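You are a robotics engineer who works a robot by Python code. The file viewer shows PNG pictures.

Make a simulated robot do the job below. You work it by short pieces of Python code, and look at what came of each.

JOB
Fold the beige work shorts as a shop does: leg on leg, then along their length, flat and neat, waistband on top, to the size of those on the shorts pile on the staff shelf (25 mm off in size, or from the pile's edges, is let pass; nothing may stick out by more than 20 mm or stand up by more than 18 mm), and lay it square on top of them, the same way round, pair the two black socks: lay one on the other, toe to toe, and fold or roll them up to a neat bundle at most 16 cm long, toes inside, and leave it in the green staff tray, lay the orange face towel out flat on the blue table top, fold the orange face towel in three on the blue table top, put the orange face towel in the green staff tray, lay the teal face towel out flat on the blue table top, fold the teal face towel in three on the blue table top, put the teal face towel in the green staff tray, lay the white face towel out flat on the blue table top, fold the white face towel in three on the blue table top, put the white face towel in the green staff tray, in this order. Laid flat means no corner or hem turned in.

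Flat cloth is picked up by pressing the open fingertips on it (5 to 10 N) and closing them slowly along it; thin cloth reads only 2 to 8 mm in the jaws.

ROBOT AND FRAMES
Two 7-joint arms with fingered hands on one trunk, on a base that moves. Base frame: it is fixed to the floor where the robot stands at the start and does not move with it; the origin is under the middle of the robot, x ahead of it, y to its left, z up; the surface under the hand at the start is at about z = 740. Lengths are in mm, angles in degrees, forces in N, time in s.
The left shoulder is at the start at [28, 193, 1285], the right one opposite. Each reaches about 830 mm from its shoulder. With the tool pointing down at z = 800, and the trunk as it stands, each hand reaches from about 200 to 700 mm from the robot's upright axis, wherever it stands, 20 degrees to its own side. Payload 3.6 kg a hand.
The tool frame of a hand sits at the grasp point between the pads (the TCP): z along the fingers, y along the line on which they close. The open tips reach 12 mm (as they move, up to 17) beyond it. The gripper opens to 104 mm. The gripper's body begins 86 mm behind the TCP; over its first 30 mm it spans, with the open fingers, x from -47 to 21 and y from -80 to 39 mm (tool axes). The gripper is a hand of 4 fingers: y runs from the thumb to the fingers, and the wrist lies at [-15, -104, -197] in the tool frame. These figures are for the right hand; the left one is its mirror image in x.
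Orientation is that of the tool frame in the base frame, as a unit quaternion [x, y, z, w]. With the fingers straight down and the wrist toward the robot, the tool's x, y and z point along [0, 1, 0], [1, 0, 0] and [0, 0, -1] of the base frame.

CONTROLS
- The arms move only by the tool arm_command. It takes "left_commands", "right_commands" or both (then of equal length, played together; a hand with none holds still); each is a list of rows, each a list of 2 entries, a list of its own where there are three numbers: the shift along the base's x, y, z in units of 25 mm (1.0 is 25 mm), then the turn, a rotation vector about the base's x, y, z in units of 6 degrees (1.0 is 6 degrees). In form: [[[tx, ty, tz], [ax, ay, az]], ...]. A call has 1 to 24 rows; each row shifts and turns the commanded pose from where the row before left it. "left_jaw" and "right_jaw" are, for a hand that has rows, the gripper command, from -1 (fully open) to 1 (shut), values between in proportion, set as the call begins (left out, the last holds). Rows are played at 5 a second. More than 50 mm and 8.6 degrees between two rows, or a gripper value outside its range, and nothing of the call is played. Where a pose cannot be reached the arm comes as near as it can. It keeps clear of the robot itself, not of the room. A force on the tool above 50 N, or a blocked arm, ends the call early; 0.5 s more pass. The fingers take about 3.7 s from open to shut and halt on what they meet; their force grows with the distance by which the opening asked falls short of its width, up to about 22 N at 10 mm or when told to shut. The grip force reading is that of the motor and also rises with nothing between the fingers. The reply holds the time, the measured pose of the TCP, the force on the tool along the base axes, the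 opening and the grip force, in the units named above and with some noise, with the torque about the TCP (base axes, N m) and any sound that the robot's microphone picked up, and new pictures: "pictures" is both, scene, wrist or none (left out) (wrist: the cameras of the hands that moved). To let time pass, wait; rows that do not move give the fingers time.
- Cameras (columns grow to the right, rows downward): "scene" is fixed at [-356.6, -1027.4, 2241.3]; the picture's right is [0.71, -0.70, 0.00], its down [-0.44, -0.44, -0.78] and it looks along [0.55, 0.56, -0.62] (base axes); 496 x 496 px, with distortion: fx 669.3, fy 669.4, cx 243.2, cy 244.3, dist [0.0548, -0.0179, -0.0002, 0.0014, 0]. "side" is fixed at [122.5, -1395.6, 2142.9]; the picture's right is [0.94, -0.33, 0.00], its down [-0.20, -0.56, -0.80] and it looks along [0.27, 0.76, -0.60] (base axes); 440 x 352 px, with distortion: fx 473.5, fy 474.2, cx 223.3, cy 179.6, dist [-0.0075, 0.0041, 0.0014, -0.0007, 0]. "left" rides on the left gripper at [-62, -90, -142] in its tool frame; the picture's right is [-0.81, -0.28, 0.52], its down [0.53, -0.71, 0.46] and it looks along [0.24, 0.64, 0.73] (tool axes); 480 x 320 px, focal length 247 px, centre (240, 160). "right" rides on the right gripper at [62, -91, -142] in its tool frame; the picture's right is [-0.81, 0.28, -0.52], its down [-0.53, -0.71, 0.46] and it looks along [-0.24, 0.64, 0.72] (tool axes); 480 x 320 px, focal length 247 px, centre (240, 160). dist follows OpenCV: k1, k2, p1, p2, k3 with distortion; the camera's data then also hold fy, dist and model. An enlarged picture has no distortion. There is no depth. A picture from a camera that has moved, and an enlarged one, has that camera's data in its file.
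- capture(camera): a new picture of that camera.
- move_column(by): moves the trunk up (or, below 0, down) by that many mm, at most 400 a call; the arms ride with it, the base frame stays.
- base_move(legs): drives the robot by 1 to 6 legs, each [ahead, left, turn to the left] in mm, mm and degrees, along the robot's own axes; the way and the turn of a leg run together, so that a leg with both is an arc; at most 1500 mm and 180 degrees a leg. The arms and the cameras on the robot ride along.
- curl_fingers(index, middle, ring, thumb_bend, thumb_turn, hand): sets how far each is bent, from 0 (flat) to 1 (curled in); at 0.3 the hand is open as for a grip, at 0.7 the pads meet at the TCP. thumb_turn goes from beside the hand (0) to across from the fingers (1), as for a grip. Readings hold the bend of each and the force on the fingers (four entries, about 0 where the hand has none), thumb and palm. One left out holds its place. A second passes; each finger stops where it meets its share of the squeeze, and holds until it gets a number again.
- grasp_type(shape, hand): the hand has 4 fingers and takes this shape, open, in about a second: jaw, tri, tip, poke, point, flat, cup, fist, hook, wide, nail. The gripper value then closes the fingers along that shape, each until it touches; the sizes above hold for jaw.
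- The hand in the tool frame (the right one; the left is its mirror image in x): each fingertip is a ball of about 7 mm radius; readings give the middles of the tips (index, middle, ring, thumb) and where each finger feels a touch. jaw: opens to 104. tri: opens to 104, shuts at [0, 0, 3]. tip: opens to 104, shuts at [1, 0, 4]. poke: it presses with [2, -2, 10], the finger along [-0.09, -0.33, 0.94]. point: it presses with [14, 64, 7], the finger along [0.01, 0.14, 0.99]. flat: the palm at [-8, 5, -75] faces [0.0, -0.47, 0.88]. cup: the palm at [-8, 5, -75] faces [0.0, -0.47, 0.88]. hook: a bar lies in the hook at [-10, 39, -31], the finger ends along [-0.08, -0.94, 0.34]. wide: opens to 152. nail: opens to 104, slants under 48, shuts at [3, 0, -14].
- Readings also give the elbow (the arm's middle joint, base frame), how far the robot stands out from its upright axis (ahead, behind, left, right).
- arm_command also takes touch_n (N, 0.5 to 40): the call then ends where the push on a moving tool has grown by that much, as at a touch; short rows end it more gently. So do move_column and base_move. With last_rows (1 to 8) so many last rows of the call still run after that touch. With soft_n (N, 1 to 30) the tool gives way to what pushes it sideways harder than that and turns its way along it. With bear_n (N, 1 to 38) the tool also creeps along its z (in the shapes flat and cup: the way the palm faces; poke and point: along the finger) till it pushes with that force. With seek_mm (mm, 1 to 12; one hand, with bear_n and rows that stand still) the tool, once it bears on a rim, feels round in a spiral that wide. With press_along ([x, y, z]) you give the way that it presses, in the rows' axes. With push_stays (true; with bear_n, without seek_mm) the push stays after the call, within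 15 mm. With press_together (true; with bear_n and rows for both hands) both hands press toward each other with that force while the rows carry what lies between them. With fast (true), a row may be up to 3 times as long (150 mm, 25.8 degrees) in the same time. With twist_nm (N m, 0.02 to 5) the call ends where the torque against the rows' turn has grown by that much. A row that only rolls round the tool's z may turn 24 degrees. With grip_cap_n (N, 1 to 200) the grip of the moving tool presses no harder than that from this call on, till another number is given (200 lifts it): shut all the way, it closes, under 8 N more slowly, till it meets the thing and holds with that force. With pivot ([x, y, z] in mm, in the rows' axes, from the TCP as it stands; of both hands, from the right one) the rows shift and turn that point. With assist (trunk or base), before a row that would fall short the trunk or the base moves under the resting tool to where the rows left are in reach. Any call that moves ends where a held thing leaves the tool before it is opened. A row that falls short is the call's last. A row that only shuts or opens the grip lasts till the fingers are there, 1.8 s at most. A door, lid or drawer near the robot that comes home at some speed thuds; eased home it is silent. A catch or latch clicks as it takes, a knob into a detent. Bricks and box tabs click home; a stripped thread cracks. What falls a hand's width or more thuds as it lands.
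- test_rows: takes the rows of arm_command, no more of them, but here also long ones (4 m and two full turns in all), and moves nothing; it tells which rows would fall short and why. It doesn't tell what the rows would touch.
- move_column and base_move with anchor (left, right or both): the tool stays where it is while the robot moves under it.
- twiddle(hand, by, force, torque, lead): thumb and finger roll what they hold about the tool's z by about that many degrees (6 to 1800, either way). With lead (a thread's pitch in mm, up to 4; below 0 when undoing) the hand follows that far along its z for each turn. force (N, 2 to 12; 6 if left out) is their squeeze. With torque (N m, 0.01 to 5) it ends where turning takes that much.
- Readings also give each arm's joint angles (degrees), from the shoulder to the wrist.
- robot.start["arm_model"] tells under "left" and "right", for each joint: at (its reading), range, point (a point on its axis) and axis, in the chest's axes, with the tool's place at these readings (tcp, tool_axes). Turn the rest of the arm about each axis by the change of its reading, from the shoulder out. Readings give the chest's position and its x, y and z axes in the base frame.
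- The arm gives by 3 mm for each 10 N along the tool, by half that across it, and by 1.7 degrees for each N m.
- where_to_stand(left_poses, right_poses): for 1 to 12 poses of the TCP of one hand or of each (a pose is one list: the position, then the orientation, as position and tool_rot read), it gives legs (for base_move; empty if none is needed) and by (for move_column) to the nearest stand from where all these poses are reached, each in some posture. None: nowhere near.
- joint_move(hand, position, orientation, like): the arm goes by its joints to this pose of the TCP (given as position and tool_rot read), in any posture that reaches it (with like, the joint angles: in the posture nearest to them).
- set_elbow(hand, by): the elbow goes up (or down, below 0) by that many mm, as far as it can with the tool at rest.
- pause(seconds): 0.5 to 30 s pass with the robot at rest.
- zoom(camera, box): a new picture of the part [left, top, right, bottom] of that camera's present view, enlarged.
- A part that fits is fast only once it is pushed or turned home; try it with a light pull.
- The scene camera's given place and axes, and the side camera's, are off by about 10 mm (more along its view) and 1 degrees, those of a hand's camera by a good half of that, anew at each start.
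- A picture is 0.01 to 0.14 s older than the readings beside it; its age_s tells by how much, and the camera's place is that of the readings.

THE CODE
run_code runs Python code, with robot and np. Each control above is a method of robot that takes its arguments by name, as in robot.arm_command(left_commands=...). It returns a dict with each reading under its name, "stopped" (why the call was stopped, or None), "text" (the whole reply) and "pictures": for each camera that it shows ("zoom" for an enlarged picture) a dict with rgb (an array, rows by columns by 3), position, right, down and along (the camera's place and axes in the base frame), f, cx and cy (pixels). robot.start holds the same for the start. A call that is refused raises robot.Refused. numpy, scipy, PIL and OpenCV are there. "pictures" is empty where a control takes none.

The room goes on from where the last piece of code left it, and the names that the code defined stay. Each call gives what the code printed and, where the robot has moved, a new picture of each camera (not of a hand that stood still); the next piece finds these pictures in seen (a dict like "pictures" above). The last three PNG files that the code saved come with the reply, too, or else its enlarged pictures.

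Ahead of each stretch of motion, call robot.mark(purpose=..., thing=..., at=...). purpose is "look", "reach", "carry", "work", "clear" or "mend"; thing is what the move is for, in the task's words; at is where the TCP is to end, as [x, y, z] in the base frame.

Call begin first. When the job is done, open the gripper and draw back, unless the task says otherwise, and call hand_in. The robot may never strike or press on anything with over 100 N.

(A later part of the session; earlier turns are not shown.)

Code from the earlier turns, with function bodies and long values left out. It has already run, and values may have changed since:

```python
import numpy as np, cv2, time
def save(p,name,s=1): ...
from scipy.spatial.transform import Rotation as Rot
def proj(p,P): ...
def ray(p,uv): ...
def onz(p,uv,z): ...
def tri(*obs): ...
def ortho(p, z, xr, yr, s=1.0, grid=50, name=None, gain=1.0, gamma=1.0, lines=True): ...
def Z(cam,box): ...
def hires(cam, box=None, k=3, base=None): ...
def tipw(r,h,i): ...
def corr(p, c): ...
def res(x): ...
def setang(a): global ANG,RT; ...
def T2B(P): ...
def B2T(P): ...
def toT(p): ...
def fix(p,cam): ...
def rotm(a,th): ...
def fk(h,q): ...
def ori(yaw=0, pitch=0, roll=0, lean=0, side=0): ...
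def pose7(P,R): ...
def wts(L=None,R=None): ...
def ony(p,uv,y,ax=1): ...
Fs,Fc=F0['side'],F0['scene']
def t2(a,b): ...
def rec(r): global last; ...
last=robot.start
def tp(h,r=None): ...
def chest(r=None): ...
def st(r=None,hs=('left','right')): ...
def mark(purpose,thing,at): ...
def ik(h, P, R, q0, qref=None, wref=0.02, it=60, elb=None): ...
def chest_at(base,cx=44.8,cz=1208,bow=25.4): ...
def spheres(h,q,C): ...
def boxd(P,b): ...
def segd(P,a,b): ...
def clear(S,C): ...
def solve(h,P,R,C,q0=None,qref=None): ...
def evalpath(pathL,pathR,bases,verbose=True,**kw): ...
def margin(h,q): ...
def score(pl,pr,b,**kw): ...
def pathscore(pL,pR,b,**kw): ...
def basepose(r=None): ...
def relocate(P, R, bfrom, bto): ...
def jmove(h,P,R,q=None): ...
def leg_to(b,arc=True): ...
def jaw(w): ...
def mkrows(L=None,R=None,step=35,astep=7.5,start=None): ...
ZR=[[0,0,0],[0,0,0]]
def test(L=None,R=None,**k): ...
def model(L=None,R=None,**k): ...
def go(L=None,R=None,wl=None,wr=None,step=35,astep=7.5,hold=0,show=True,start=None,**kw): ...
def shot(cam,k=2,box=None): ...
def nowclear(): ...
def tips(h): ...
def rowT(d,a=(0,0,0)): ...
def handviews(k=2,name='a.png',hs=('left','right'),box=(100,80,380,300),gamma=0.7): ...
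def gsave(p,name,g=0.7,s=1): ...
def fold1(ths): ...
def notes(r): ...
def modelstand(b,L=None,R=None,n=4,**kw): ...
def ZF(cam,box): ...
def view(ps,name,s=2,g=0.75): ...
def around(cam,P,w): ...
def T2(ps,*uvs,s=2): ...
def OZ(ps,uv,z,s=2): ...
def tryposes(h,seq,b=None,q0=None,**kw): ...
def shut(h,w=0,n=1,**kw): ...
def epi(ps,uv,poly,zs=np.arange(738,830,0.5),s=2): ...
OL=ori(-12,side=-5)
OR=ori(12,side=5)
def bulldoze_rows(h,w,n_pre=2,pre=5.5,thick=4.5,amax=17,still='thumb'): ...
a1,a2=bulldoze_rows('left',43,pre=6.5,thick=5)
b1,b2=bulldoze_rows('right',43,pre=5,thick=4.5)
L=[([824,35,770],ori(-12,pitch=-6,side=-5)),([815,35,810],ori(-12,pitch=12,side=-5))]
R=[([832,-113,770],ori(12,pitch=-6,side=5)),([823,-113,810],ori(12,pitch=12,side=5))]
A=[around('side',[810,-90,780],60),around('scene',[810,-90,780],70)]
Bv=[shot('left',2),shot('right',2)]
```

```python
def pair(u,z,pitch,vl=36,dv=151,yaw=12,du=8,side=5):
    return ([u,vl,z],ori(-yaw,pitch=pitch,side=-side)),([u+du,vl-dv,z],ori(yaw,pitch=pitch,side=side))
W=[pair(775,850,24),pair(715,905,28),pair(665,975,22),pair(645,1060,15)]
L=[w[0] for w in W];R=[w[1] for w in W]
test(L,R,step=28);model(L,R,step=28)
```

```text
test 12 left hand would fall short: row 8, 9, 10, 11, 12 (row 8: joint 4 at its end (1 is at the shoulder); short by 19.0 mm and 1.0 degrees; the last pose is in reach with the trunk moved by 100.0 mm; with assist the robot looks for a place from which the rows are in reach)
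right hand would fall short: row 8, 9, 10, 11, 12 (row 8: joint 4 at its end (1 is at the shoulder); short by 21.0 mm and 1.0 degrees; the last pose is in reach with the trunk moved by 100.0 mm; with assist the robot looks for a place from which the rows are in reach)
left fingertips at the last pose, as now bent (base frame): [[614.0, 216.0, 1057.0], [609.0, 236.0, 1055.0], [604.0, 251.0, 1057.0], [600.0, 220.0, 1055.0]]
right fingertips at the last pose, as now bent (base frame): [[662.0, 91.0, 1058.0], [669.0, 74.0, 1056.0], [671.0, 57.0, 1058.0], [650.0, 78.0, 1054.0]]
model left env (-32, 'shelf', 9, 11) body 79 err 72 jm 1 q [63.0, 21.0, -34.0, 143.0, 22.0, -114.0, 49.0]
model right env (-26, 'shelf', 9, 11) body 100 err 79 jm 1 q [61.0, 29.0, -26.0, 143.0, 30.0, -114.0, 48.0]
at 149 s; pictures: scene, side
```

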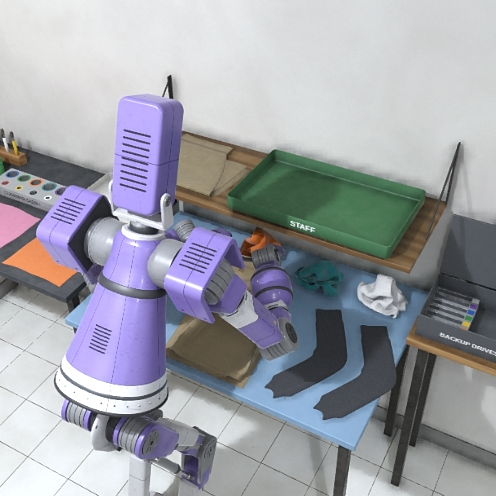

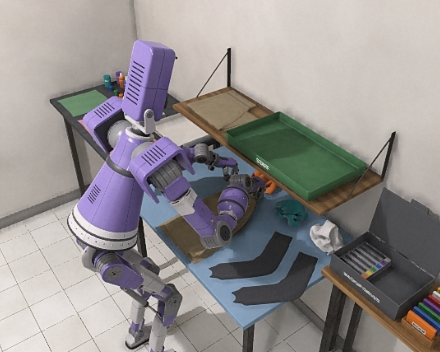

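```python
UP=dict(cx=-5,cz=1321,bow=9.4)
def tryboth(W,b,q0=None,**kw):
    C=chest_at(b,**kw); q={h:np.array(last[h+'_joint angles']) for h in ('left','right')} if q0 is None else dict(q0)
    for w in W:
        line=str(np.round(w[0][0]).astype(int).tolist())+' ';S={}
        for h,pa in zip(('left','right'),w):
            q[h],e=solve(h,*pa,C,q[h],q[h]); S[h]=spheres(h,q[h],C)
            line+=f"{h[0]} e={e:.0f} {np.round(q[h]).astype(int).tolist()} {clear(S[h],C)} | "
        line+='arms %.0f'%(np.linalg.norm(S['left'][0][:,None]-S['right'][0][None],axis=2)-S['left'][1][:,None]-S['right'][1][None]).min()
        print(line)
    return q
q=tryboth([pair(780,850,24),pair(750,885,28)],basepose())
print('up');q=tryboth([pair(750,885,28)],basepose(),q,**UP)
print('back');q=tryboth([pair(660,885,28),pair(650,980,25),pair(645,1080,25),pair(645,1200,30),pair(645,1320,35),pair(650,1450,45),pair(660,1570,50)],[165,-20,0],q,**UP)
print('fwd');q=tryboth([pair(u,z,p,vl=296) for u,z,p in [(765,1570,50),(860,1570,55),(970,1560,60),(950,1520,60),(850,1440,50),(750,1350,35),(850,1260,35),(940,1170,35),(980,1115,35)]],[270,215,0],q,**UP)
```

```text
[780, 36, 850] l e=0 [34, 20, -32, 115, -4, -54, 34] (('shelf', 5, 74), 127) | r e=0 [34, 27, -29, 116, 2, -50, 36] (('shelf', 5, 68), 143) | arms 53
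[750, 36, 885] l e=0 [29, 21, -31, 126, -8, -56, 35] (('shelf', 7, 67), 115) | r e=0 [28, 29, -27, 126, -2, -53, 37] (('shelf', 7, 64), 133) | arms 54
up
[750, 36, 885] l e=0 [15, 17, -32, 98, -16, -32, 41] (('shelf', 7, 67), 63) | r e=0 [15, 22, -30, 98, -10, -30, 41] (('shelf', 7, 64), 82) | arms 54
back
[660, 36, 885] l e=0 [15, 17, -32, 97, -15, -32, 41] (('shelf', 8, 98), 65) | r e=0 [16, 22, -30, 97, -10, -29, 40] (('shelf', 8, 94), 83) | arms 54
[650, 36, 980] l e=0 [20, 21, -33, 115, -4, -54, 36] (('shelf', 9, 34), 92) | r e=0 [21, 28, -31, 115, 2, -51, 37] (('shelf', 9, 29), 113) | arms 53
[645, 36, 1080] l e=0 [30, 21, -31, 127, 4, -73, 33] (('shelf', 9, 26), 118) | r e=0 [30, 30, -29, 126, 11, -69, 36] (('tray', 9, 15), 139) | arms 53
[645, 36, 1200] l e=0 [44, 17, -27, 133, 10, -90, 32] (('tray', 9, 116), 129) | r e=0 [45, 28, -25, 133, 18, -84, 36] (('tray', 9, 88), 144) | arms 54
[645, 36, 1320] l e=0 [63, 12, -23, 132, 15, -103, 32] (('shelf', 2, 212), 121) | r e=0 [64, 24, -22, 131, 25, -97, 36] (('tray', 9, 204), 146) | arms 54
[650, 36, 1450] l e=0 [81, 9, -20, 124, 16, -104, 30] (('shelf', 2, 210), 99) | r e=0 [81, 20, -20, 124, 26, -99, 34] (('tray', 2, 207), 126) | arms 53
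[660, 36, 1570] l e=0 [99, 5, -18, 107, 17, -102, 27] (('shelf', 2, 266), 88) | r e=0 [99, 16, -20, 107, 27, -97, 30] (('tray', 2, 250), 116) | arms 52
fwd
[765, 296, 1570] l e=0 [98, 8, -15, 108, 20, -102, 25] (('shelf', 2, 215), 102) | r e=0 [100, 13, -23, 106, 25, -97, 32] (('tray', 2, 187), 102) | arms 52
[860, 296, 1570] l e=0 [94, 7, -17, 93, 16, -80, 21] (('wall', 9, 167), 117) | r e=0 [97, 12, -25, 90, 20, -76, 28] (('wall', 9, 159), 120) | arms 49
[970, 296, 1560] l e=0 [96, 5, -18, 67, 15, -52, 16] (('wall', 9, 60), 109) | r e=0 [99, 7, -26, 64, 17, -49, 23] (('wall', 9, 52), 109) | arms 47
[950, 296, 1520] l e=0 [88, 6, -18, 80, 13, -56, 19] (('wall', 9, 80), 124) | r e=0 [91, 10, -26, 77, 14, -53, 26] (('wall', 9, 72), 125) | arms 47
[850, 296, 1440] l e=0 [75, 11, -18, 110, 14, -81, 23] (('shelf', 2, 138), 146) | r e=0 [79, 17, -26, 107, 17, -78, 32] (('tray', 2, 107), 150) | arms 52
[750, 296, 1350] l e=0 [67, 13, -18, 130, 20, -106, 29] (('shelf', 2, 138), 128) | r e=0 [71, 20, -26, 128, 24, -101, 38] (('tray', 2, 104), 130) | arms 54
[850, 296, 1260] l e=0 [56, 15, -21, 113, 15, -79, 24] (('strutL', 9, 120), 172) | r e=0 [61, 21, -29, 111, 17, -75, 33] (('tray', 4, 99), 174) | arms 54
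[940, 296, 1170] l e=0 [54, 12, -23, 89, 14, -54, 19] (('strutL', 9, 24), 171) | r e=0 [59, 17, -32, 86, 15, -51, 29] (('tray', 4, 32), 171) | arms 54
[980, 296, 1115] l e=0 [56, 10, -24, 73, 14, -40, 17] (('strutL', 7, 0), 166) | r e=0 [60, 13, -34, 70, 14, -38, 26] (('tray', 4, 7), 165) | arms 54
at 149 s; pictures: none, as the robot has not moved
```

```python
W=[pair(780,850,24),pair(748,885,28)]
go([w[0] for w in W],[w[1] for w in W],step=22,show=False)
r=rec(robot.base_move(legs=[leg_to([165,-20,0])])); print(notes(r)); st(); nowclear()
if r['stopped'] is None and tp('right')[0][0]<675:
    r=rec(robot.move_column(by=104)); print(notes(r)); st(); nowclear()
```

```text
[]
t 152.2 stopped None | base [168.4 -25.6] -0.4 chest [ 209.7  -23.5 1209.2] bow 25.3 [-432.0, 104.0]
  left [655.7  32.7 884.6] y [0.86, -0.15, 0.48] z [0.46, -0.18, -0.87] F [0.9 0.1 0.7] w 0.0 gf 21.6 ff [0.0, 0.0, 0.1, 0.0, 0.0, 0.0] 
     el [267.8 270.5 907. ] q [28.0, 21.7, -30.5, 125.9, -8.0, -55.6, 35.4]
  right [ 662.8 -118.5  885.3] y [0.87, 0.14, 0.48] z [0.46, 0.17, -0.87] F [0.6 1.6 0.8] w 0.0 gf 21.7 ff [0.0, 0.1, 0.0, 0.1, 0.0, 0.1] 
     el [ 271.2 -357.9  924. ] q [29.2, 29.5, -29.2, 126.0, -3.5, -53.4, 39.3]
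  clear left (('shelf', 7, 123), 116)
  clear right (('shelf', 7, 117), 136)
[]
t 154.3 stopped None | base [167.9 -25.6] -0.4 chest [ 147.8  -23.4 1315.3] bow 6.8 [-536.0, 0.0]
  left [655.2  32.3 985.9] y [0.86, -0.15, 0.48] z [0.46, -0.18, -0.87] F [0.6 0.  0.6] w 0.0 gf 22.2 ff [0.1, 0.1, 0.0, 0.0, 0.0, 0.0] 
     el [ 233.8  221.3 1011. ] q [14.1, 11.6, -22.7, 113.2, -1.2, -50.4, 21.5]
  right [ 661.8 -118.6  986.2] y [0.87, 0.14, 0.48] z [0.45, 0.17, -0.87] F [0.7 1.3 0.7] w 0.0 gf 22.3 ff [0.1, 0.0, 0.0, 0.0, 0.0, 0.0] 
     el [ 238.2 -305.  1021. ] q [15.4, 18.5, -21.8, 113.1, 3.9, -49.4, 23.8]
  clear left (('shelf', 7, 86), 51)
  clear right (('shelf', 7, 80), 75)
at 155 s; pictures: scene, right, left, side
```

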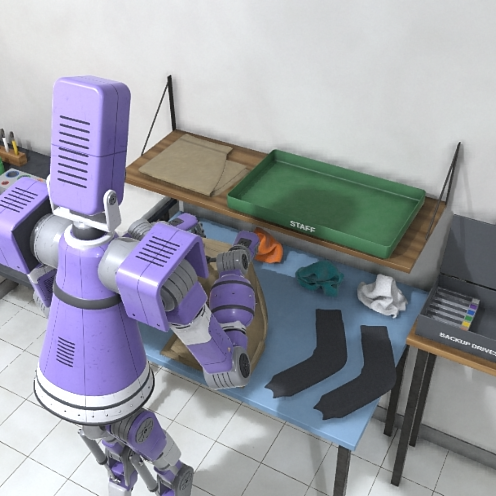

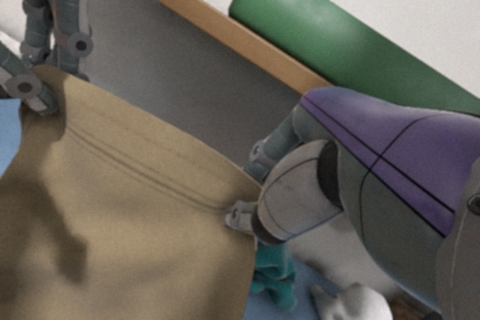

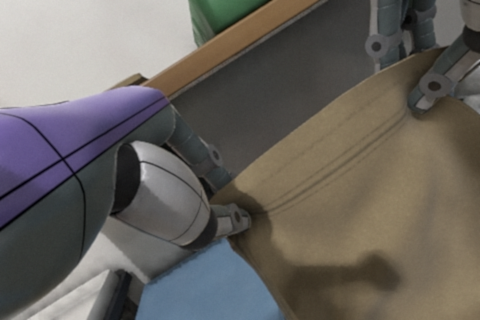

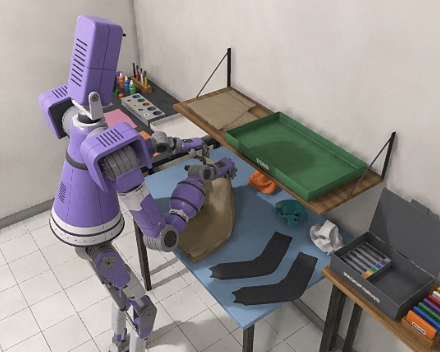

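```python
UP=dict(cx=-20,cz=1315.3,bow=6.8)
def pair2(u,z,pitch,vl,k=1.0,rot=0):
    D=Rot.from_euler('z',rot,degrees=True)
    pl=np.array([u,vl,z]); pr=pl+D.apply([7,-152,0])
    return (pl,D*ori(-12+10*k,pitch=pitch,side=-5+6*k)),(pr,D*ori(12+4*k,pitch=pitch,side=5+3*k))
W=[pair2(640,1060,26,33,0),pair2(630,1200,30,35,0.3),pair2(635,1330,35,40,0.6),pair2(645,1470,45,45,1),pair2(655,1600,52,50,1)]
L=[w[0] for w in W];R=[w[1] for w in W]
test(L,R,step=30);model(L,R,step=30)
```

```text
test 21 every row is in reach
left fingertips at the last pose, as now bent (base frame): [[622.0, 236.0, 1605.0], [614.0, 253.0, 1602.0], [605.0, 267.0, 1603.0], [610.0, 239.0, 1594.0]]
right fingertips at the last pose, as now bent (base frame): [[667.0, 106.0, 1606.0], [676.0, 91.0, 1602.0], [679.0, 74.0, 1599.0], [661.0, 96.0, 1594.0]]
model left env (19, 'shelf', 9, 0) body 56 err 0 jm 2 q [101.0, -4.0, -14.0, 99.0, -1.0, -104.0, 13.0]
model right env (12, 'shelf', 9, 0) body 82 err 0 jm 10 q [98.0, 7.0, -13.0, 101.0, 23.0, -95.0, 24.0]
at 155 s; pictures: scene, side
```

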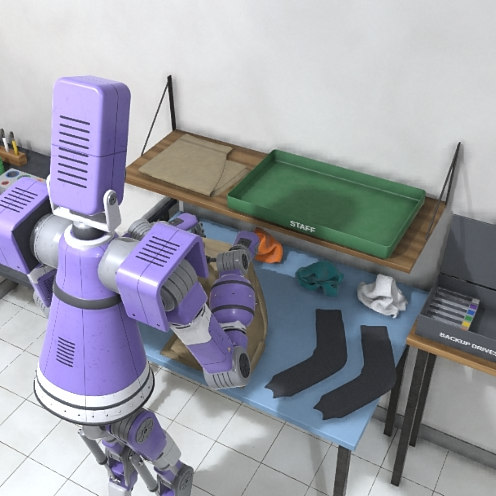

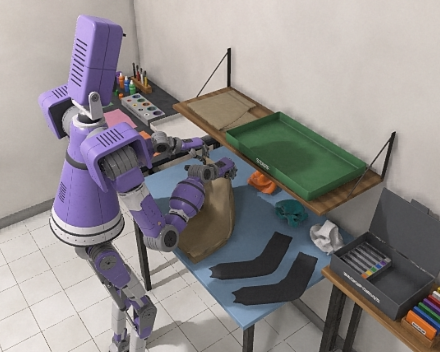

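```python
W=[pair2(638,1010,27,33,0),pair2(630,1100,28,33,0.1)]+W[1:]
L=[w[0] for w in W];R=[w[1] for w in W]
mark('carry','beige work shorts',[655,50,1600])
go(L,R,step=30); nowclear()
A=[shot('side',3,[120,20,300,250]),shot('scene',3,[90,40,320,330])]; view(A,'a.png',1)
```

```text
t 159.9 stopped None | base [167.9 -25.6] -0.4 chest [ 148.   -23.3 1314.9] bow 6.9 [-536.0, 0.0]
  left [ 654.6   50.2 1602.9] y [0.62, -0.03, 0.78] z [0.78, -0.01, -0.62] F [0.8 0.1 0.4] w 0.0 gf 22.4 ff [0.0, 0.0, 0.1, 0.1, 0.1, 0.1] 
     el [ 464.1  225.1 1400. ] q [108.8, 13.4, -32.5, 98.4, 20.0, -101.2, 33.4]
  right [ 662.8 -101.  1602.5] y [0.59, 0.06, 0.81] z [0.76, 0.3, -0.58] F [ 1.4  3.  -0.6] w 0.0 gf 22.1 ff [0.1, 0.1, 0.0, 0.0, 0.0, 0.0] 
     el [ 472.1 -271.9 1356. ] q [99.9, 11.7, -17.7, 99.9, 27.1, -92.1, 28.5]
  clear left (('shelf', 2, 329), 84)
  clear right (('tray', 2, 266), 117)
offsets [0, 542, 1235]
at 163 s; pictures: scene, right, left, side, a.png
```

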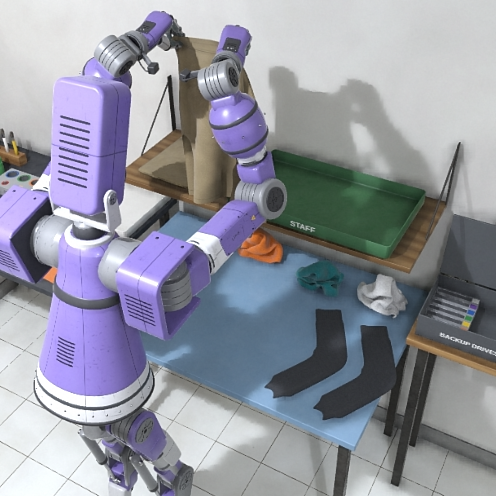

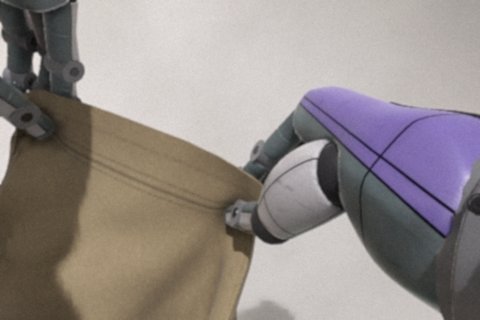

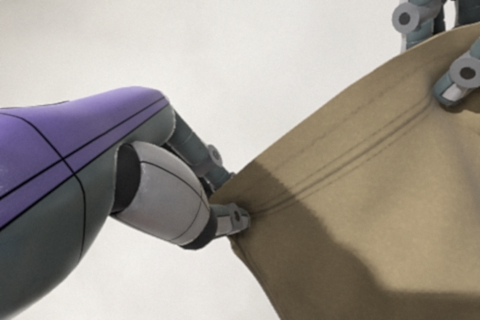

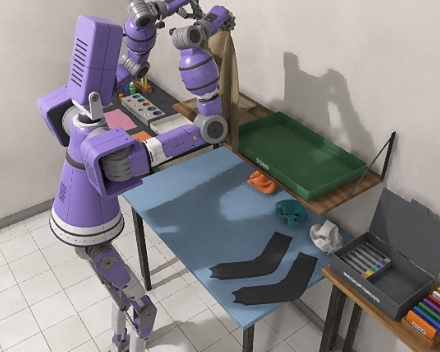

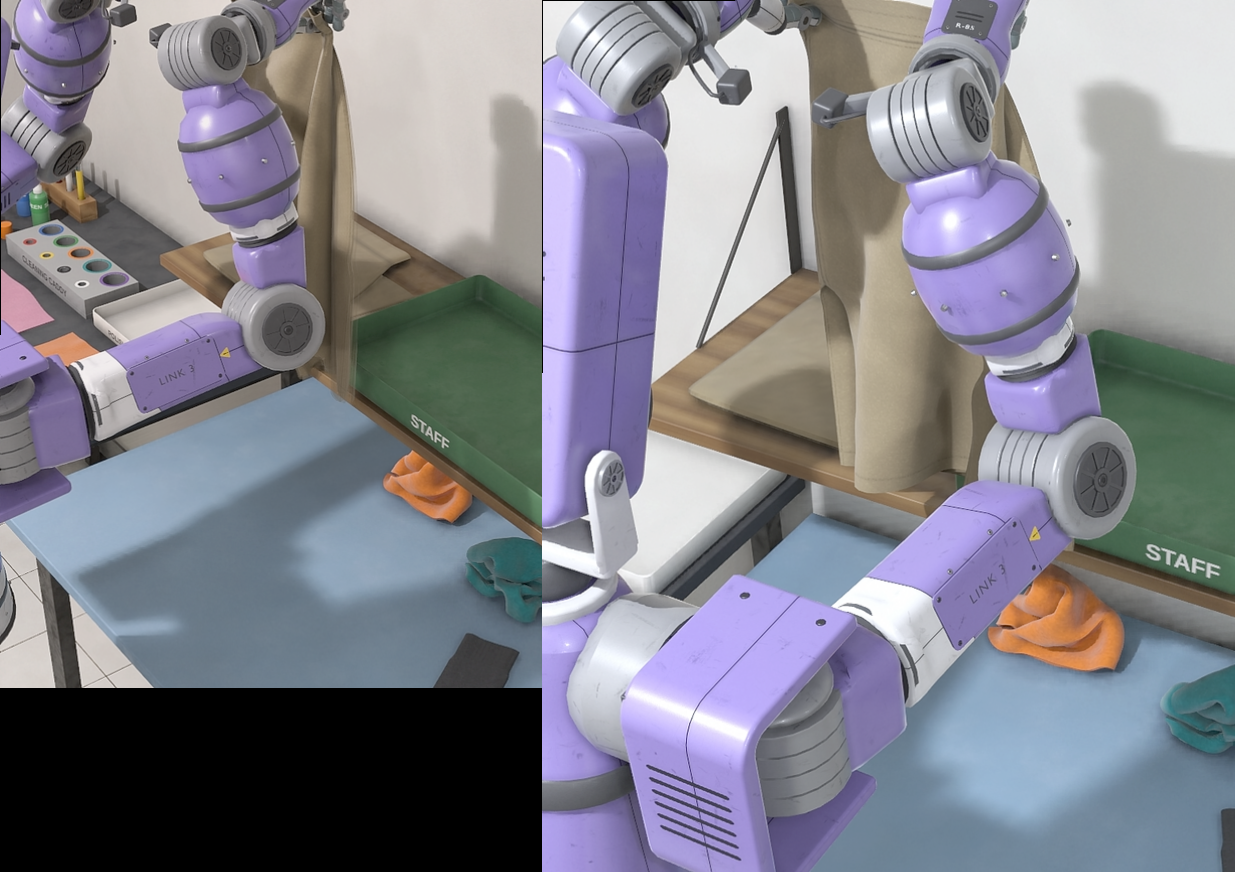

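```python
mark('carry','beige work shorts',[770,285,1600])
r=rec(robot.base_move(legs=[leg_to([268,225,-2])])); print(notes(r)); st(); nowclear()
robot.pause(seconds=1.0)
A=[shot('side',4,[150,0,290,160]),shot('scene',4,[100,0,280,230])]; view(A,'a.png',1)
```

```text
['stops so far: 1', "stopped in leg 1: the robot was blocked (the scanner: something stands in the base's way); the commanded pose is now the measured one"]
t 169.6 stopped stopped in leg 1: the robot was blocked (the scanner: something stands in the base's way); the commanded pose is now the measured one | base [230.6 141.4] -1.6 chest [ 214.5  140.8 1315.1] bow 7.0 [-536.0, 1.0]
  left [ 723.3  202.6 1602.8] y [0.62, -0.05, 0.79] z [0.79, -0.03, -0.62] F [1.2 0.1 0.4] w 0.0 gf 21.7 ff [0.1, 0.1, 0.1, 0.0, 0.0, 0.0] 
     el [ 536.1  382.  1399. ] q [108.7, 13.4, -32.5, 98.5, 19.9, -101.0, 33.5]
  right [ 727.9   51.1 1601.8] y [0.59, 0.05, 0.81] z [0.77, 0.28, -0.58] F [ 1.2  2.7 -0.7] w 0.0 gf 22.1 ff [0.1, 0.0, 0.0, 0.0, 0.0, 0.0] 
     el [ 533.7 -115.1 1355. ] q [99.7, 11.8, -17.8, 100.1, 27.0, -91.9, 28.6]
  clear left (('shelf', 2, 288), 84)
  clear right (('tray', 2, 224), 117)
offsets [0, 559, 1280]
at 176 s; pictures: scene, right, left, side, a.png
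```

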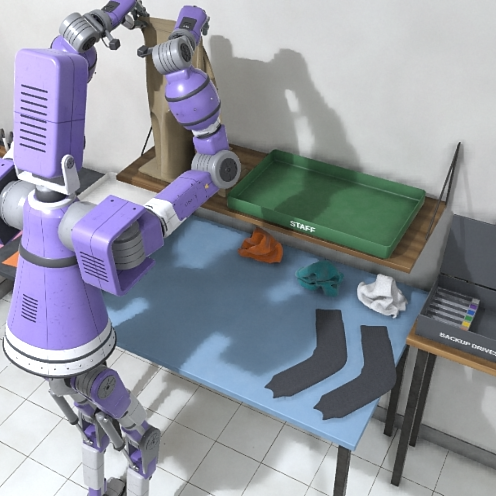

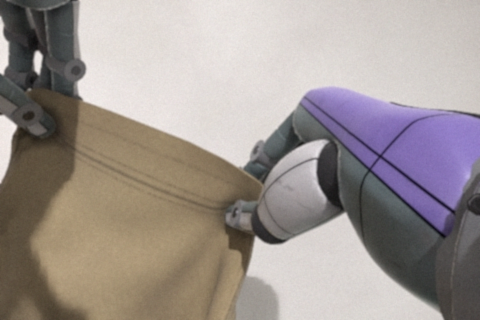

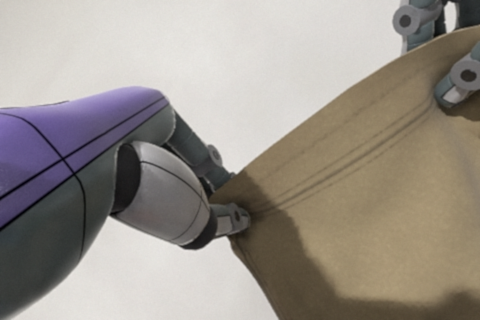

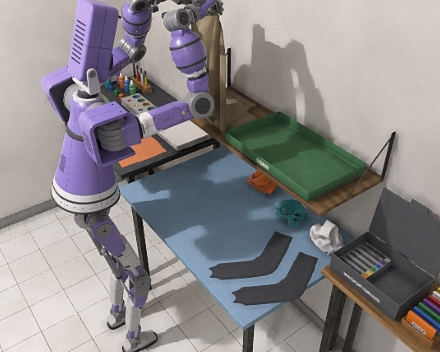

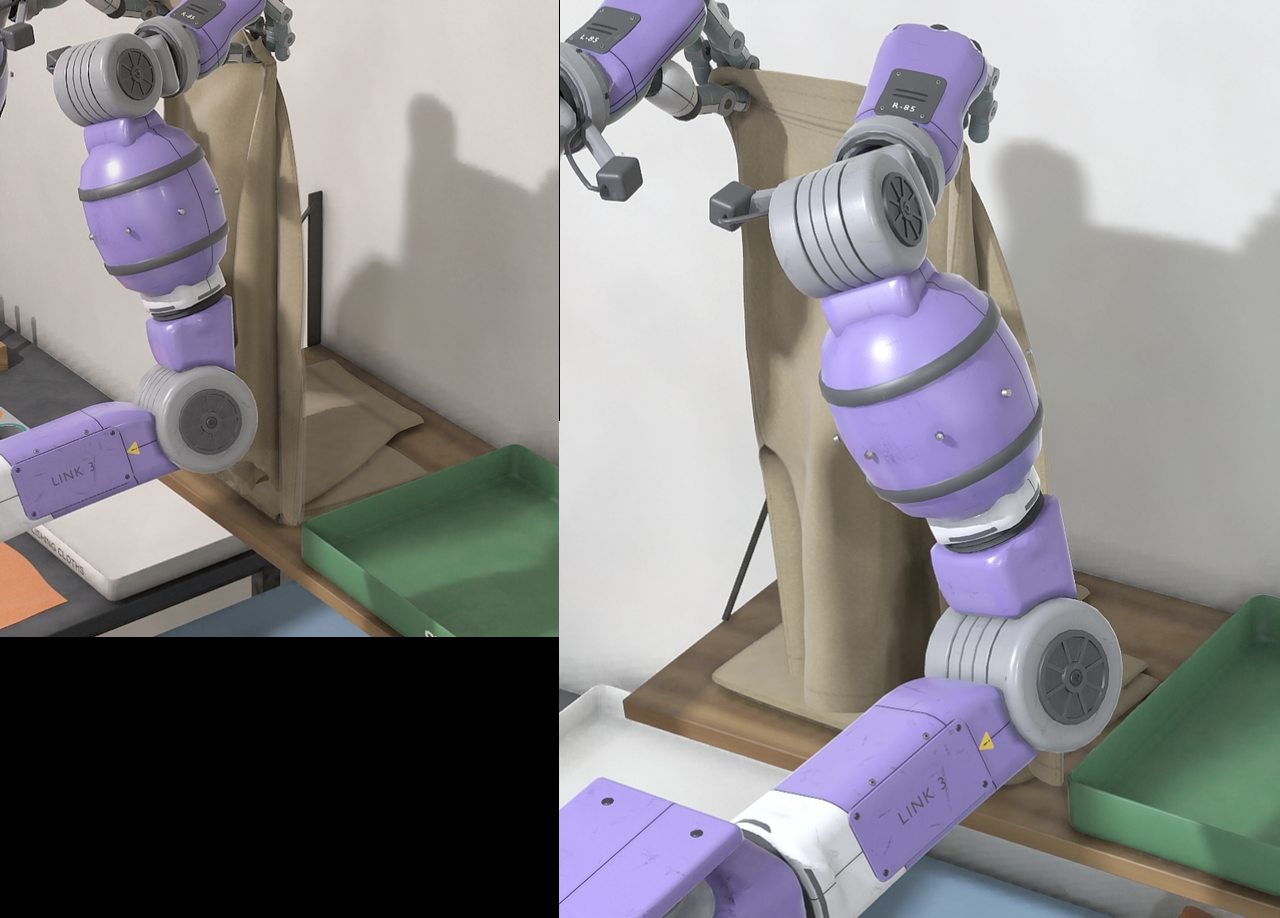

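```python
print('outer hem',T2(A,(290,524),(1048,785),s=1))
for uv in [(790,675),(803,708),(765,448)]:
    print(uv,[np.round(OZ(A,uv,z,1)).tolist() for z in ((1150,1165,1180) if uv[1]>500 else (1340,1355))])
Hp=[ZF0 for ZF0 in (Fs,Fc)]
for n,a,b in [('waist L',(452,122),(337,118)),('waist R',(543,183),(501,169)),('front L',(270,181),(172,245)),('hip',(507,207),(480,209))]: print(n,t2(a,b))
for n,uv in [('front R top',(397,277)),('front L2',(272,188))]: print(n,[np.round(onz(Fs,uv,z)).tolist() for z in (1090,1095,1100)])
for n,uv in [('hem R1',(555,236)),('hem R2',(561,246))]: print(n,[np.round(onz(Fc,uv,z)).tolist() for z in (1086,1090,1095)])
B=[around('side',[700,0,1200],60),around('scene',[700,60,1200],110)]; view(B,'a.png')
```

```text
outer hem (array([ 712.7,  -16.7, 1126.5]), 0.9)
(790, 675) [[718.0, 212.0, 1150.0], [700.0, 197.0, 1165.0], [681.0, 182.0, 1180.0]]
(803, 708) [[685.0, 177.0, 1150.0], [667.0, 163.0, 1165.0], [649.0, 149.0, 1180.0]]
(765, 448) [[720.0, 212.0, 1340.0], [697.0, 194.0, 1355.0]]
waist L (array([1021.5,  311.6, 1093.2]), array([0.1, 0.1]))
waist R (array([1006.9,  118.1, 1095.6]), array([0., 0.]))
front L (array([ 756.5,  318.1, 1094.4]), array([0.9, 0.9]))
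hip (array([ 940.1,  102.3, 1092.9]), array([0., 0.]))
front R top [[750.0, 57.0, 1090.0], [745.0, 50.0, 1095.0], [740.0, 43.0, 1100.0]]
front L2 [[752.0, 308.0, 1090.0], [747.0, 300.0, 1095.0], [742.0, 292.0, 1100.0]]
hem R1 [[941.0, 24.0, 1086.0], [935.0, 21.0, 1090.0], [928.0, 17.0, 1095.0]]
hem R2 [[928.0, 11.0, 1086.0], [923.0, 8.0, 1090.0], [916.0, 4.0, 1095.0]]
offsets [0, 880, 1872]
at 176 s; pictures: a.png
```

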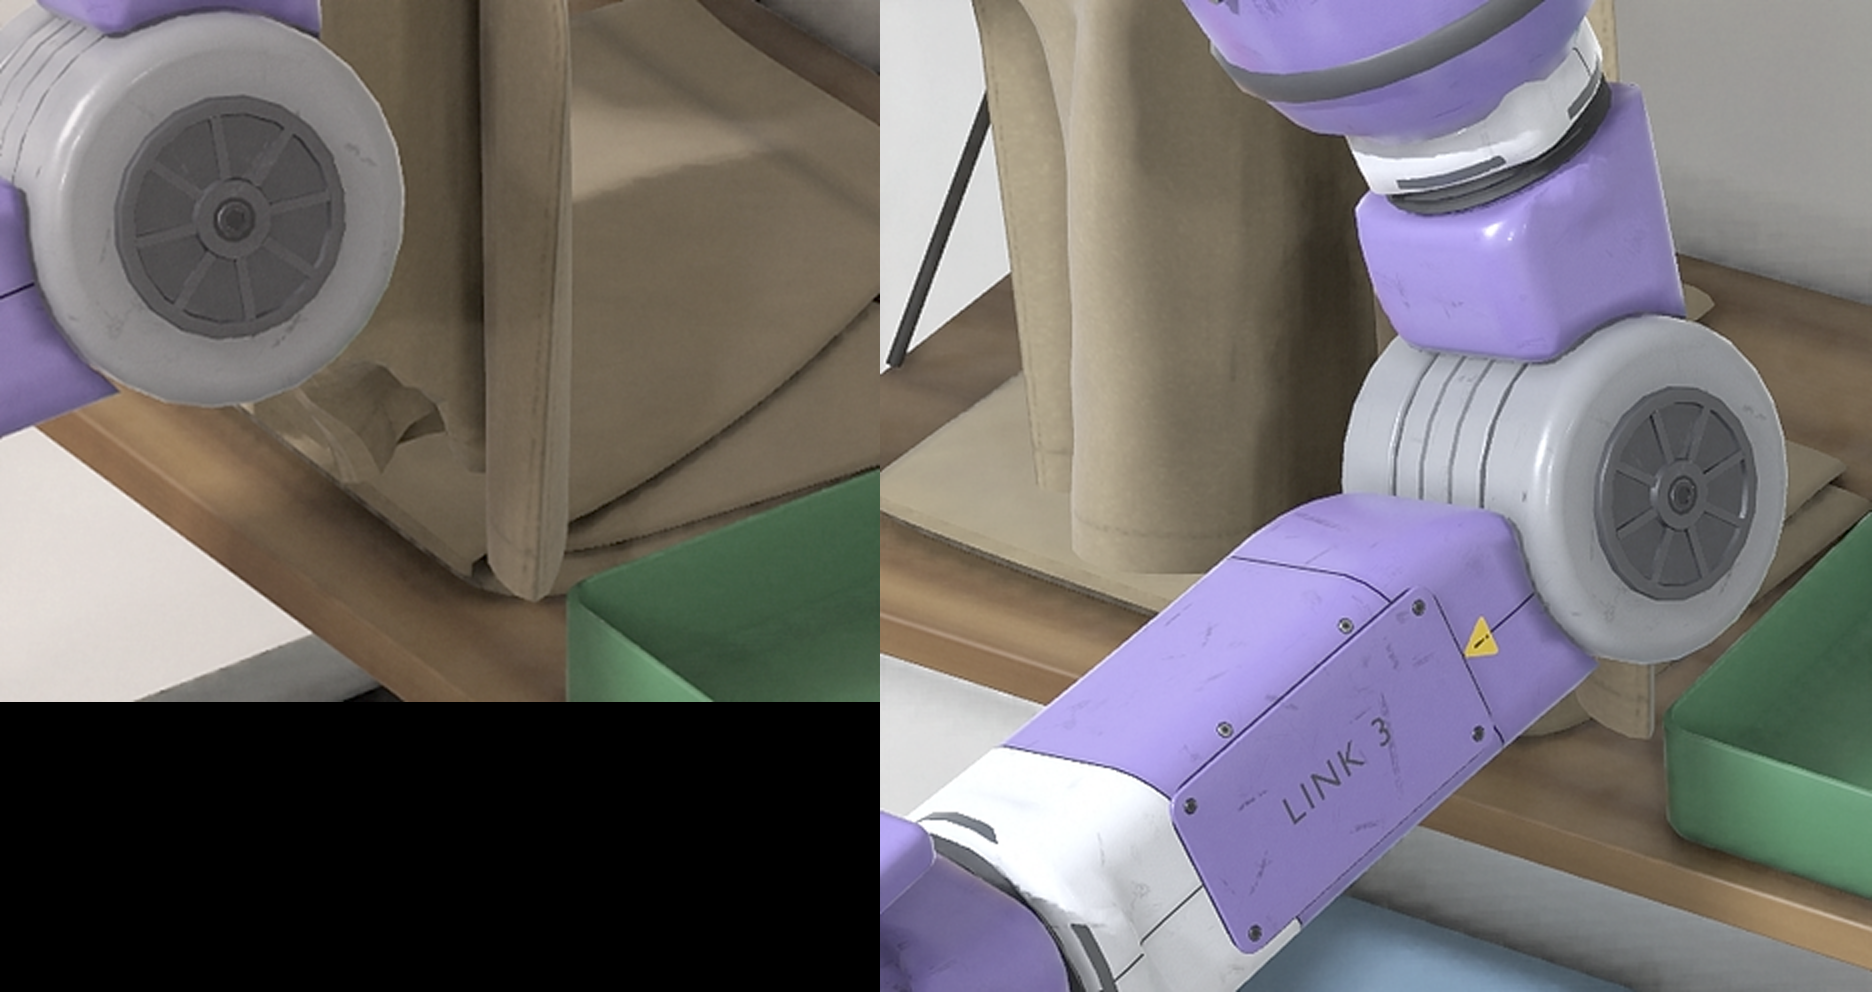

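```python
def vl_at(u): return 290+(1000-u)*0.045
def PW_(u,z,p): return pair2(u,z,p,vl_at(u),1,-3.3)
path1=[PW_(*a) for a in [(860,1592,60),(975,1580,66),(935,1540,62),(890,1512,58),(835,1498,52),(775,1425,45),(748,1367,40)]]
path2=[PW_(*a) for a in [(770,1345,38),(850,1290,32),(930,1200,26),(975,1125,22)]]
for b in ([266,108,2],[230.6,141.4,-1.6]):
    print(b); q=tryboth(path1+path2,b,**UP)
```

```text
[266, 108, 2]
[860, 296, 1592] l e=0 [97, 23, -25, 86, 26, -68, 20] (('wall', 9, 172), 138) | r e=0 [98, 1, -30, 82, 5, -70, 37] (('wall', 9, 172), 98) | arms 30
[975, 291, 1580] l e=0 [100, 15, -28, 56, 23, -39, 14] (('wall', 9, 61), 120) | r e=0 [101, -3, -30, 51, -1, -39, 40] (('wall', 9, 61), 87) | arms 27
[935, 293, 1540] l e=0 [92, 20, -27, 76, 22, -52, 19] (('wall', 9, 98), 140) | r e=0 [93, 1, -31, 71, 1, -53, 39] (('wall', 9, 98), 106) | arms 29
[890, 295, 1512] l e=0 [87, 25, -26, 90, 23, -63, 22] (('wall', 9, 140), 152) | r e=0 [88, 3, -32, 86, 2, -65, 39] (('tray', 2, 139), 116) | arms 31
[835, 297, 1498] l e=0 [86, 28, -24, 102, 28, -77, 25] (('wall', 9, 191), 158) | r e=0 [87, 3, -31, 97, 6, -81, 38] (('tray', 2, 136), 118) | arms 33
[775, 300, 1425] l e=0 [76, 34, -21, 119, 32, -88, 31] (('shelf', 2, 210), 175) | r e=0 [79, 4, -34, 114, 6, -95, 41] (('tray', 2, 109), 120) | arms 34
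[748, 301, 1367] l e=0 [68, 38, -20, 128, 33, -92, 34] (('shelf', 2, 218), 179) | r e=0 [72, 5, -36, 122, 6, -100, 43] (('tray', 2, 100), 104) | arms 35
[770, 300, 1345] l e=0 [66, 37, -22, 124, 32, -89, 33] (('shelf', 2, 213), 187) | r e=0 [70, 6, -36, 118, 7, -96, 42] (('tray', 2, 100), 131) | arms 35
[850, 297, 1290] l e=0 [67, 32, -28, 105, 28, -78, 27] (('strutL', 9, 142), 181) | r e=0 [68, 8, -35, 101, 11, -81, 39] (('tray', 2, 100), 149) | arms 35
[930, 293, 1200] l e=0 [67, 24, -33, 81, 26, -64, 21] (('strutL', 9, 42), 172) | r e=0 [68, 6, -36, 77, 14, -63, 33] (('tray', 4, 62), 146) | arms 34
[975, 291, 1125] l e=0 [69, 18, -36, 60, 27, -52, 15] (('strutL', 8, 21), 161) | r e=0 [70, 2, -37, 55, 18, -49, 28] (('wall', 9, 30), 137) | arms 33
[230.6, 141.4, -1.6]
[860, 296, 1592] l e=0 [99, 22, -28, 81, 22, -65, 22] (('wall', 9, 172), 134) | r e=0 [99, -1, -28, 72, 9, -61, 33] (('wall', 9, 172), 95) | arms 30
[975, 291, 1580] l e=0 [104, 12, -31, 45, 20, -33, 16] (('wall', 9, 61), 111) | r e=1 [111, -9, -28, 23, 6, -21, 33] (('wall', 9, 61), 61) | arms 27
[935, 293, 1540] l e=0 [94, 19, -30, 68, 18, -48, 21] (('wall', 9, 98), 134) | r e=0 [96, -2, -29, 57, 5, -42, 34] (('wall', 9, 98), 96) | arms 29
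[890, 295, 1512] l e=0 [89, 23, -29, 84, 19, -60, 24] (('wall', 9, 140), 148) | r e=0 [89, 1, -30, 76, 6, -56, 35] (('wall', 9, 140), 111) | arms 31
[835, 297, 1498] l e=0 [88, 27, -27, 97, 23, -75, 26] (('wall', 9, 191), 154) | r e=0 [87, 3, -29, 89, 10, -72, 35] (('tray', 2, 171), 117) | arms 33
[775, 300, 1425] l e=0 [78, 33, -25, 115, 27, -87, 32] (('shelf', 2, 221), 172) | r e=0 [78, 5, -31, 107, 11, -86, 37] (('tray', 2, 149), 133) | arms 34
[748, 301, 1367] l e=0 [70, 36, -24, 123, 28, -91, 35] (('shelf', 2, 226), 182) | r e=0 [71, 7, -33, 116, 11, -91, 39] (('tray', 2, 145), 144) | arms 35
[770, 300, 1345] l e=0 [69, 35, -26, 119, 27, -88, 34] (('shelf', 2, 221), 183) | r e=0 [69, 7, -33, 111, 11, -87, 38] (('tray', 2, 146), 146) | arms 35
[850, 297, 1290] l e=0 [69, 30, -31, 100, 25, -77, 29] (('strutL', 9, 142), 176) | r e=0 [70, 6, -33, 91, 15, -73, 33] (('tray', 4, 134), 144) | arms 35
[930, 293, 1200] l e=0 [71, 22, -35, 73, 24, -61, 23] (('strutL', 9, 42), 166) | r e=0 [72, 2, -34, 63, 20, -55, 25] (('wall', 9, 78), 135) | arms 34
[975, 291, 1125] l e=0 [74, 14, -37, 48, 26, -47, 16] (('strutL', 8, 21), 151) | r e=1 [81, -6, -33, 26, 28, -35, 11] (('wall', 9, 30), 110) | arms 33
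at 176 s; pictures: none, as the robot has not moved
```

```python
W=[PW_(790,1600,56),PW_(880,1592,61),PW_(962,1584,68)]
L=[w[0] for w in W];R=[w[1] for w in W]
test(L,R,step=18)
mark('carry','beige work shorts',[962,292,1584])
go(L,R,step=18,hold=4); nowclear()
A=[shot('side',4,[170,0,290,160]),shot('scene',4,[120,0,290,220])]; view(A,'a.png',1.3)
```

```text
test 17 every row is in reach
left fingertips at the last pose, as now bent (base frame): [[843.0, 555.0, 1589.0], [837.0, 572.0, 1586.0], [829.0, 587.0, 1585.0], [835.0, 559.0, 1576.0]]
right fingertips at the last pose, as now bent (base frame): [[881.0, 422.0, 1591.0], [889.0, 407.0, 1587.0], [890.0, 390.0, 1581.0], [877.0, 414.0, 1576.0]]
['left_mean force: [1.52, 0.63, 0.64]', 'right_mean force: [1.11, 3.3, -0.43]', 'stops so far: 1']
t 180.6 stopped None | base [230.6 141.4] -1.6 chest [ 215.   140.8 1314.8] bow 7.1 [-536.0, 1.0]
  left [ 961.5  291.  1583.9] y [0.37, -0.05, 0.93] z [0.92, -0.08, -0.38] F [1.4 0.3 0.6] w 0.0 gf 21.9 ff [0.0, 0.0, 0.1, 0.0, 0.0, 0.1] 
     el [ 545.5  385.3 1357. ] q [100.7, 13.6, -27.6, 54.2, 17.1, -36.9, 16.3]
  right [ 959.9  139.3 1584. ] y [0.36, -0.05, 0.93] z [0.91, 0.26, -0.34] F [ 1.7  2.8 -0.6] w 0.0 gf 21.8 ff [0.1, 0.0, 0.0, 0.0, 0.1, 0.0] 
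     el [ 531.9  -31.9 1392. ] q [108.0, -1.6, -43.5, 39.3, 6.1, -28.2, 49.3]
  clear left (('wall', 7, 155), 118)
  clear right (('wall', 7, 153), 79)
offsets [0, 623, 1508]
at 187 s; pictures: scene, right, left, side, a.png
```

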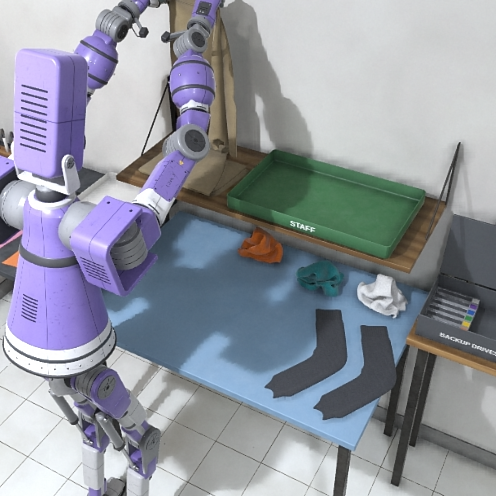

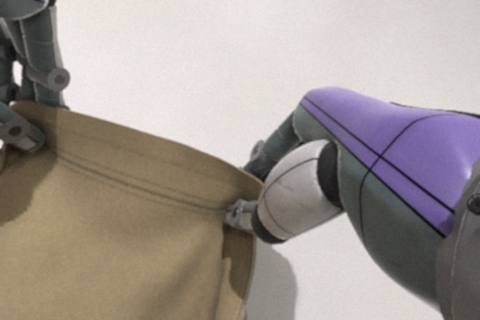

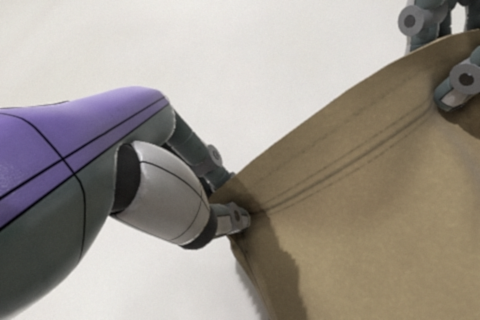

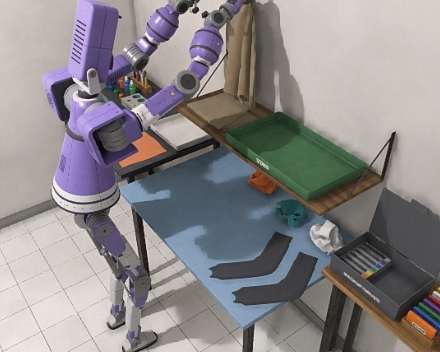

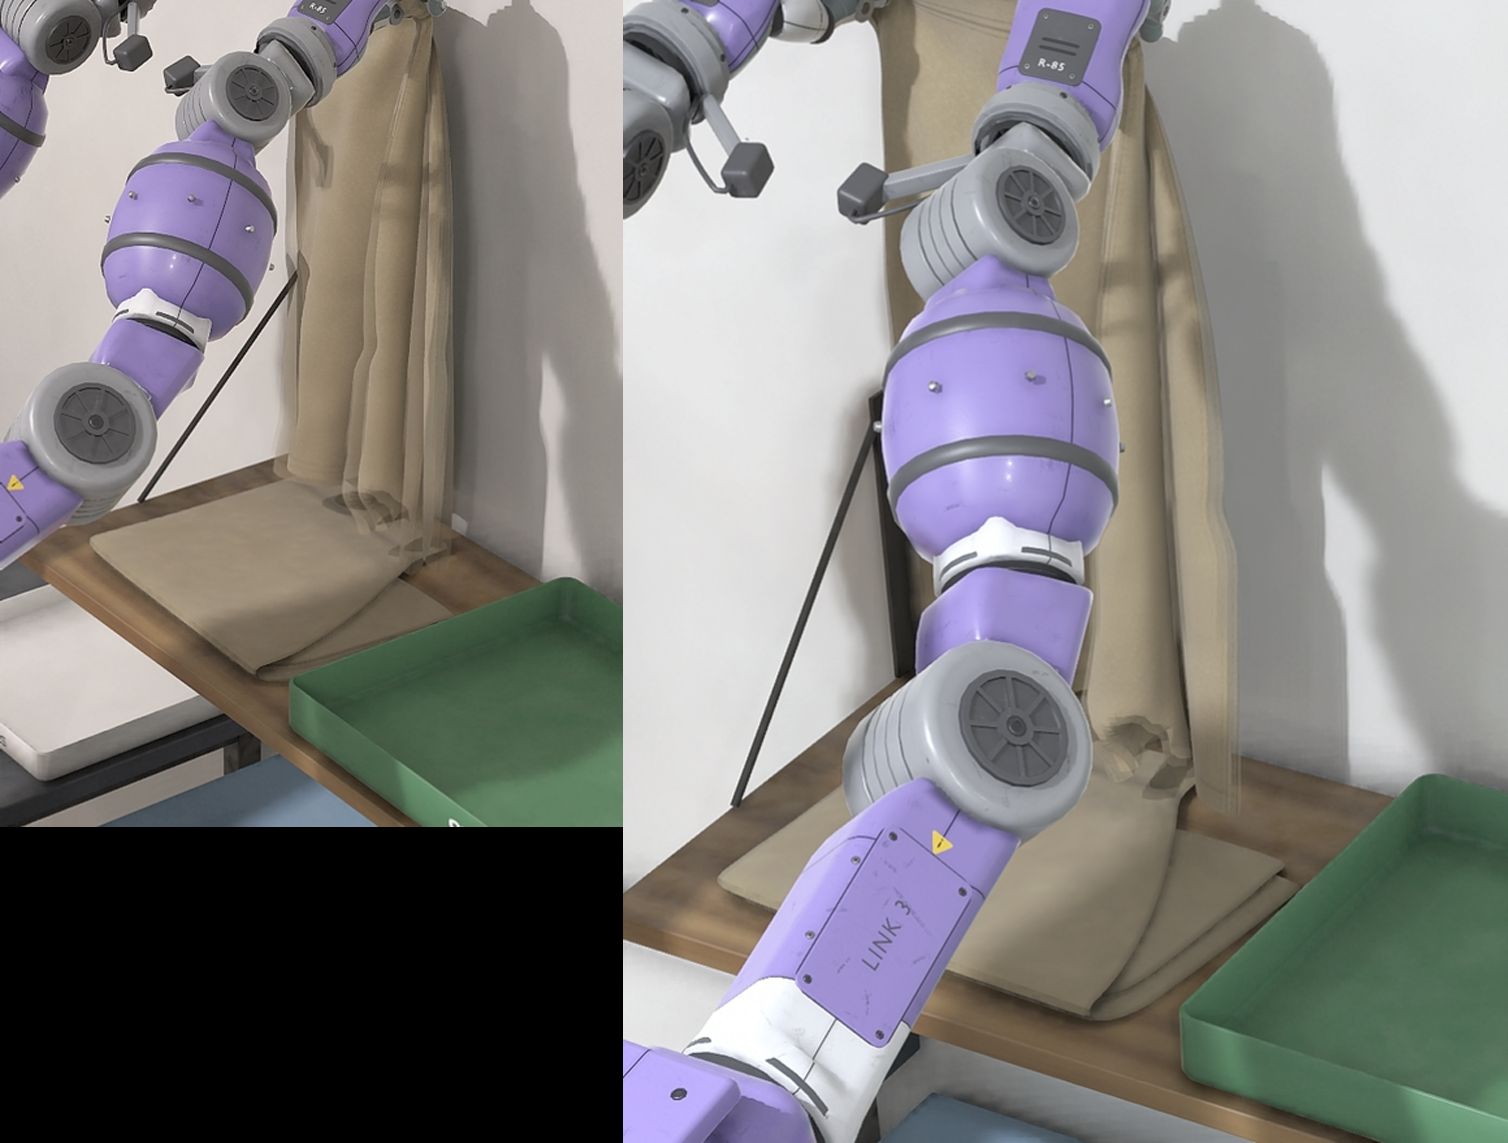

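```python
def tilted(w,ang):
    (pl,rl),(pr,rr)=w; c=(pl+pr)/2; D=Rot.from_euler('x',ang,degrees=True)
    return (c+D.apply(pl-c),D*rl),(c+D.apply(pr-c),D*rr)
w=tilted(PW_(945,1598,68),14); w=((w[0][0]+[0,-40,0],w[0][1]),(w[1][0]+[0,-40,0],w[1][1]))
test([w[0]],[w[1]],step=8); model([w[0]],[w[1]],step=8)
mark('mend','beige work shorts',w[0][0])
go([w[0]],[w[1]],step=6,astep=1.6,hold=4); r=rec(robot.pause(seconds=3))
A=[around('side',[940,170,1280],150),around('scene',[940,170,1300],200)]; view(A,'a.png',2)
```

```text
test 7 every row is in reach
left fingertips at the last pose, as now bent (base frame): [[839.0, 510.0, 1619.0], [833.0, 528.0, 1620.0], [825.0, 542.0, 1623.0], [831.0, 517.0, 1609.0]]
right fingertips at the last pose, as now bent (base frame): [[876.0, 381.0, 1588.0], [883.0, 367.0, 1580.0], [885.0, 352.0, 1570.0], [871.0, 376.0, 1572.0]]
model left env (78, 'wall', 9, 0) body 104 err 0 jm 34 q [108.0, 11.0, -34.0, 51.0, 22.0, -40.0, 5.0]
model right env (77, 'wall', 9, 0) body 83 err 0 jm 22 q [99.0, 3.0, -36.0, 56.0, -3.0, -36.0, 62.0]
['left_mean force: [1.36, -0.15, -0.5]', 'right_mean force: [0.54, 3.85, 0.31]', 'stops so far: 1']
t 190.4 stopped None | base [230.6 141.4] -1.6 chest [ 214.5  140.8 1315.1] bow 7.0 [-536.0, 1.0]
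  left [ 945.2  250.2 1616.9] y [0.37, -0.27, 0.89] z [0.92, 0.02, -0.38] F [ 1.1 -0.6 -0.5] w 0.0 gf 22.0 ff [0.1, 0.0, 0.0, 0.0, 0.0, 0.1] 
     el [ 539.9  367.2 1395. ] q [107.9, 10.7, -33.7, 50.3, 21.1, -40.1, 5.3]
  right [ 943.5  102.1 1579.8] y [0.35, -0.27, 0.9] z [0.91, 0.32, -0.26] F [2.  3.7 0.3] w 0.0 gf 21.7 ff [0.0, 0.1, 0.0, 0.1, 0.1, 0.1] 
     el [ 540.6  -64.9 1348. ] q [99.2, 4.1, -37.5, 56.0, -2.8, -35.6, 63.8]
offsets [0, 880, 1872]
at 194 s; pictures: scene, right, left, side, a.png
```

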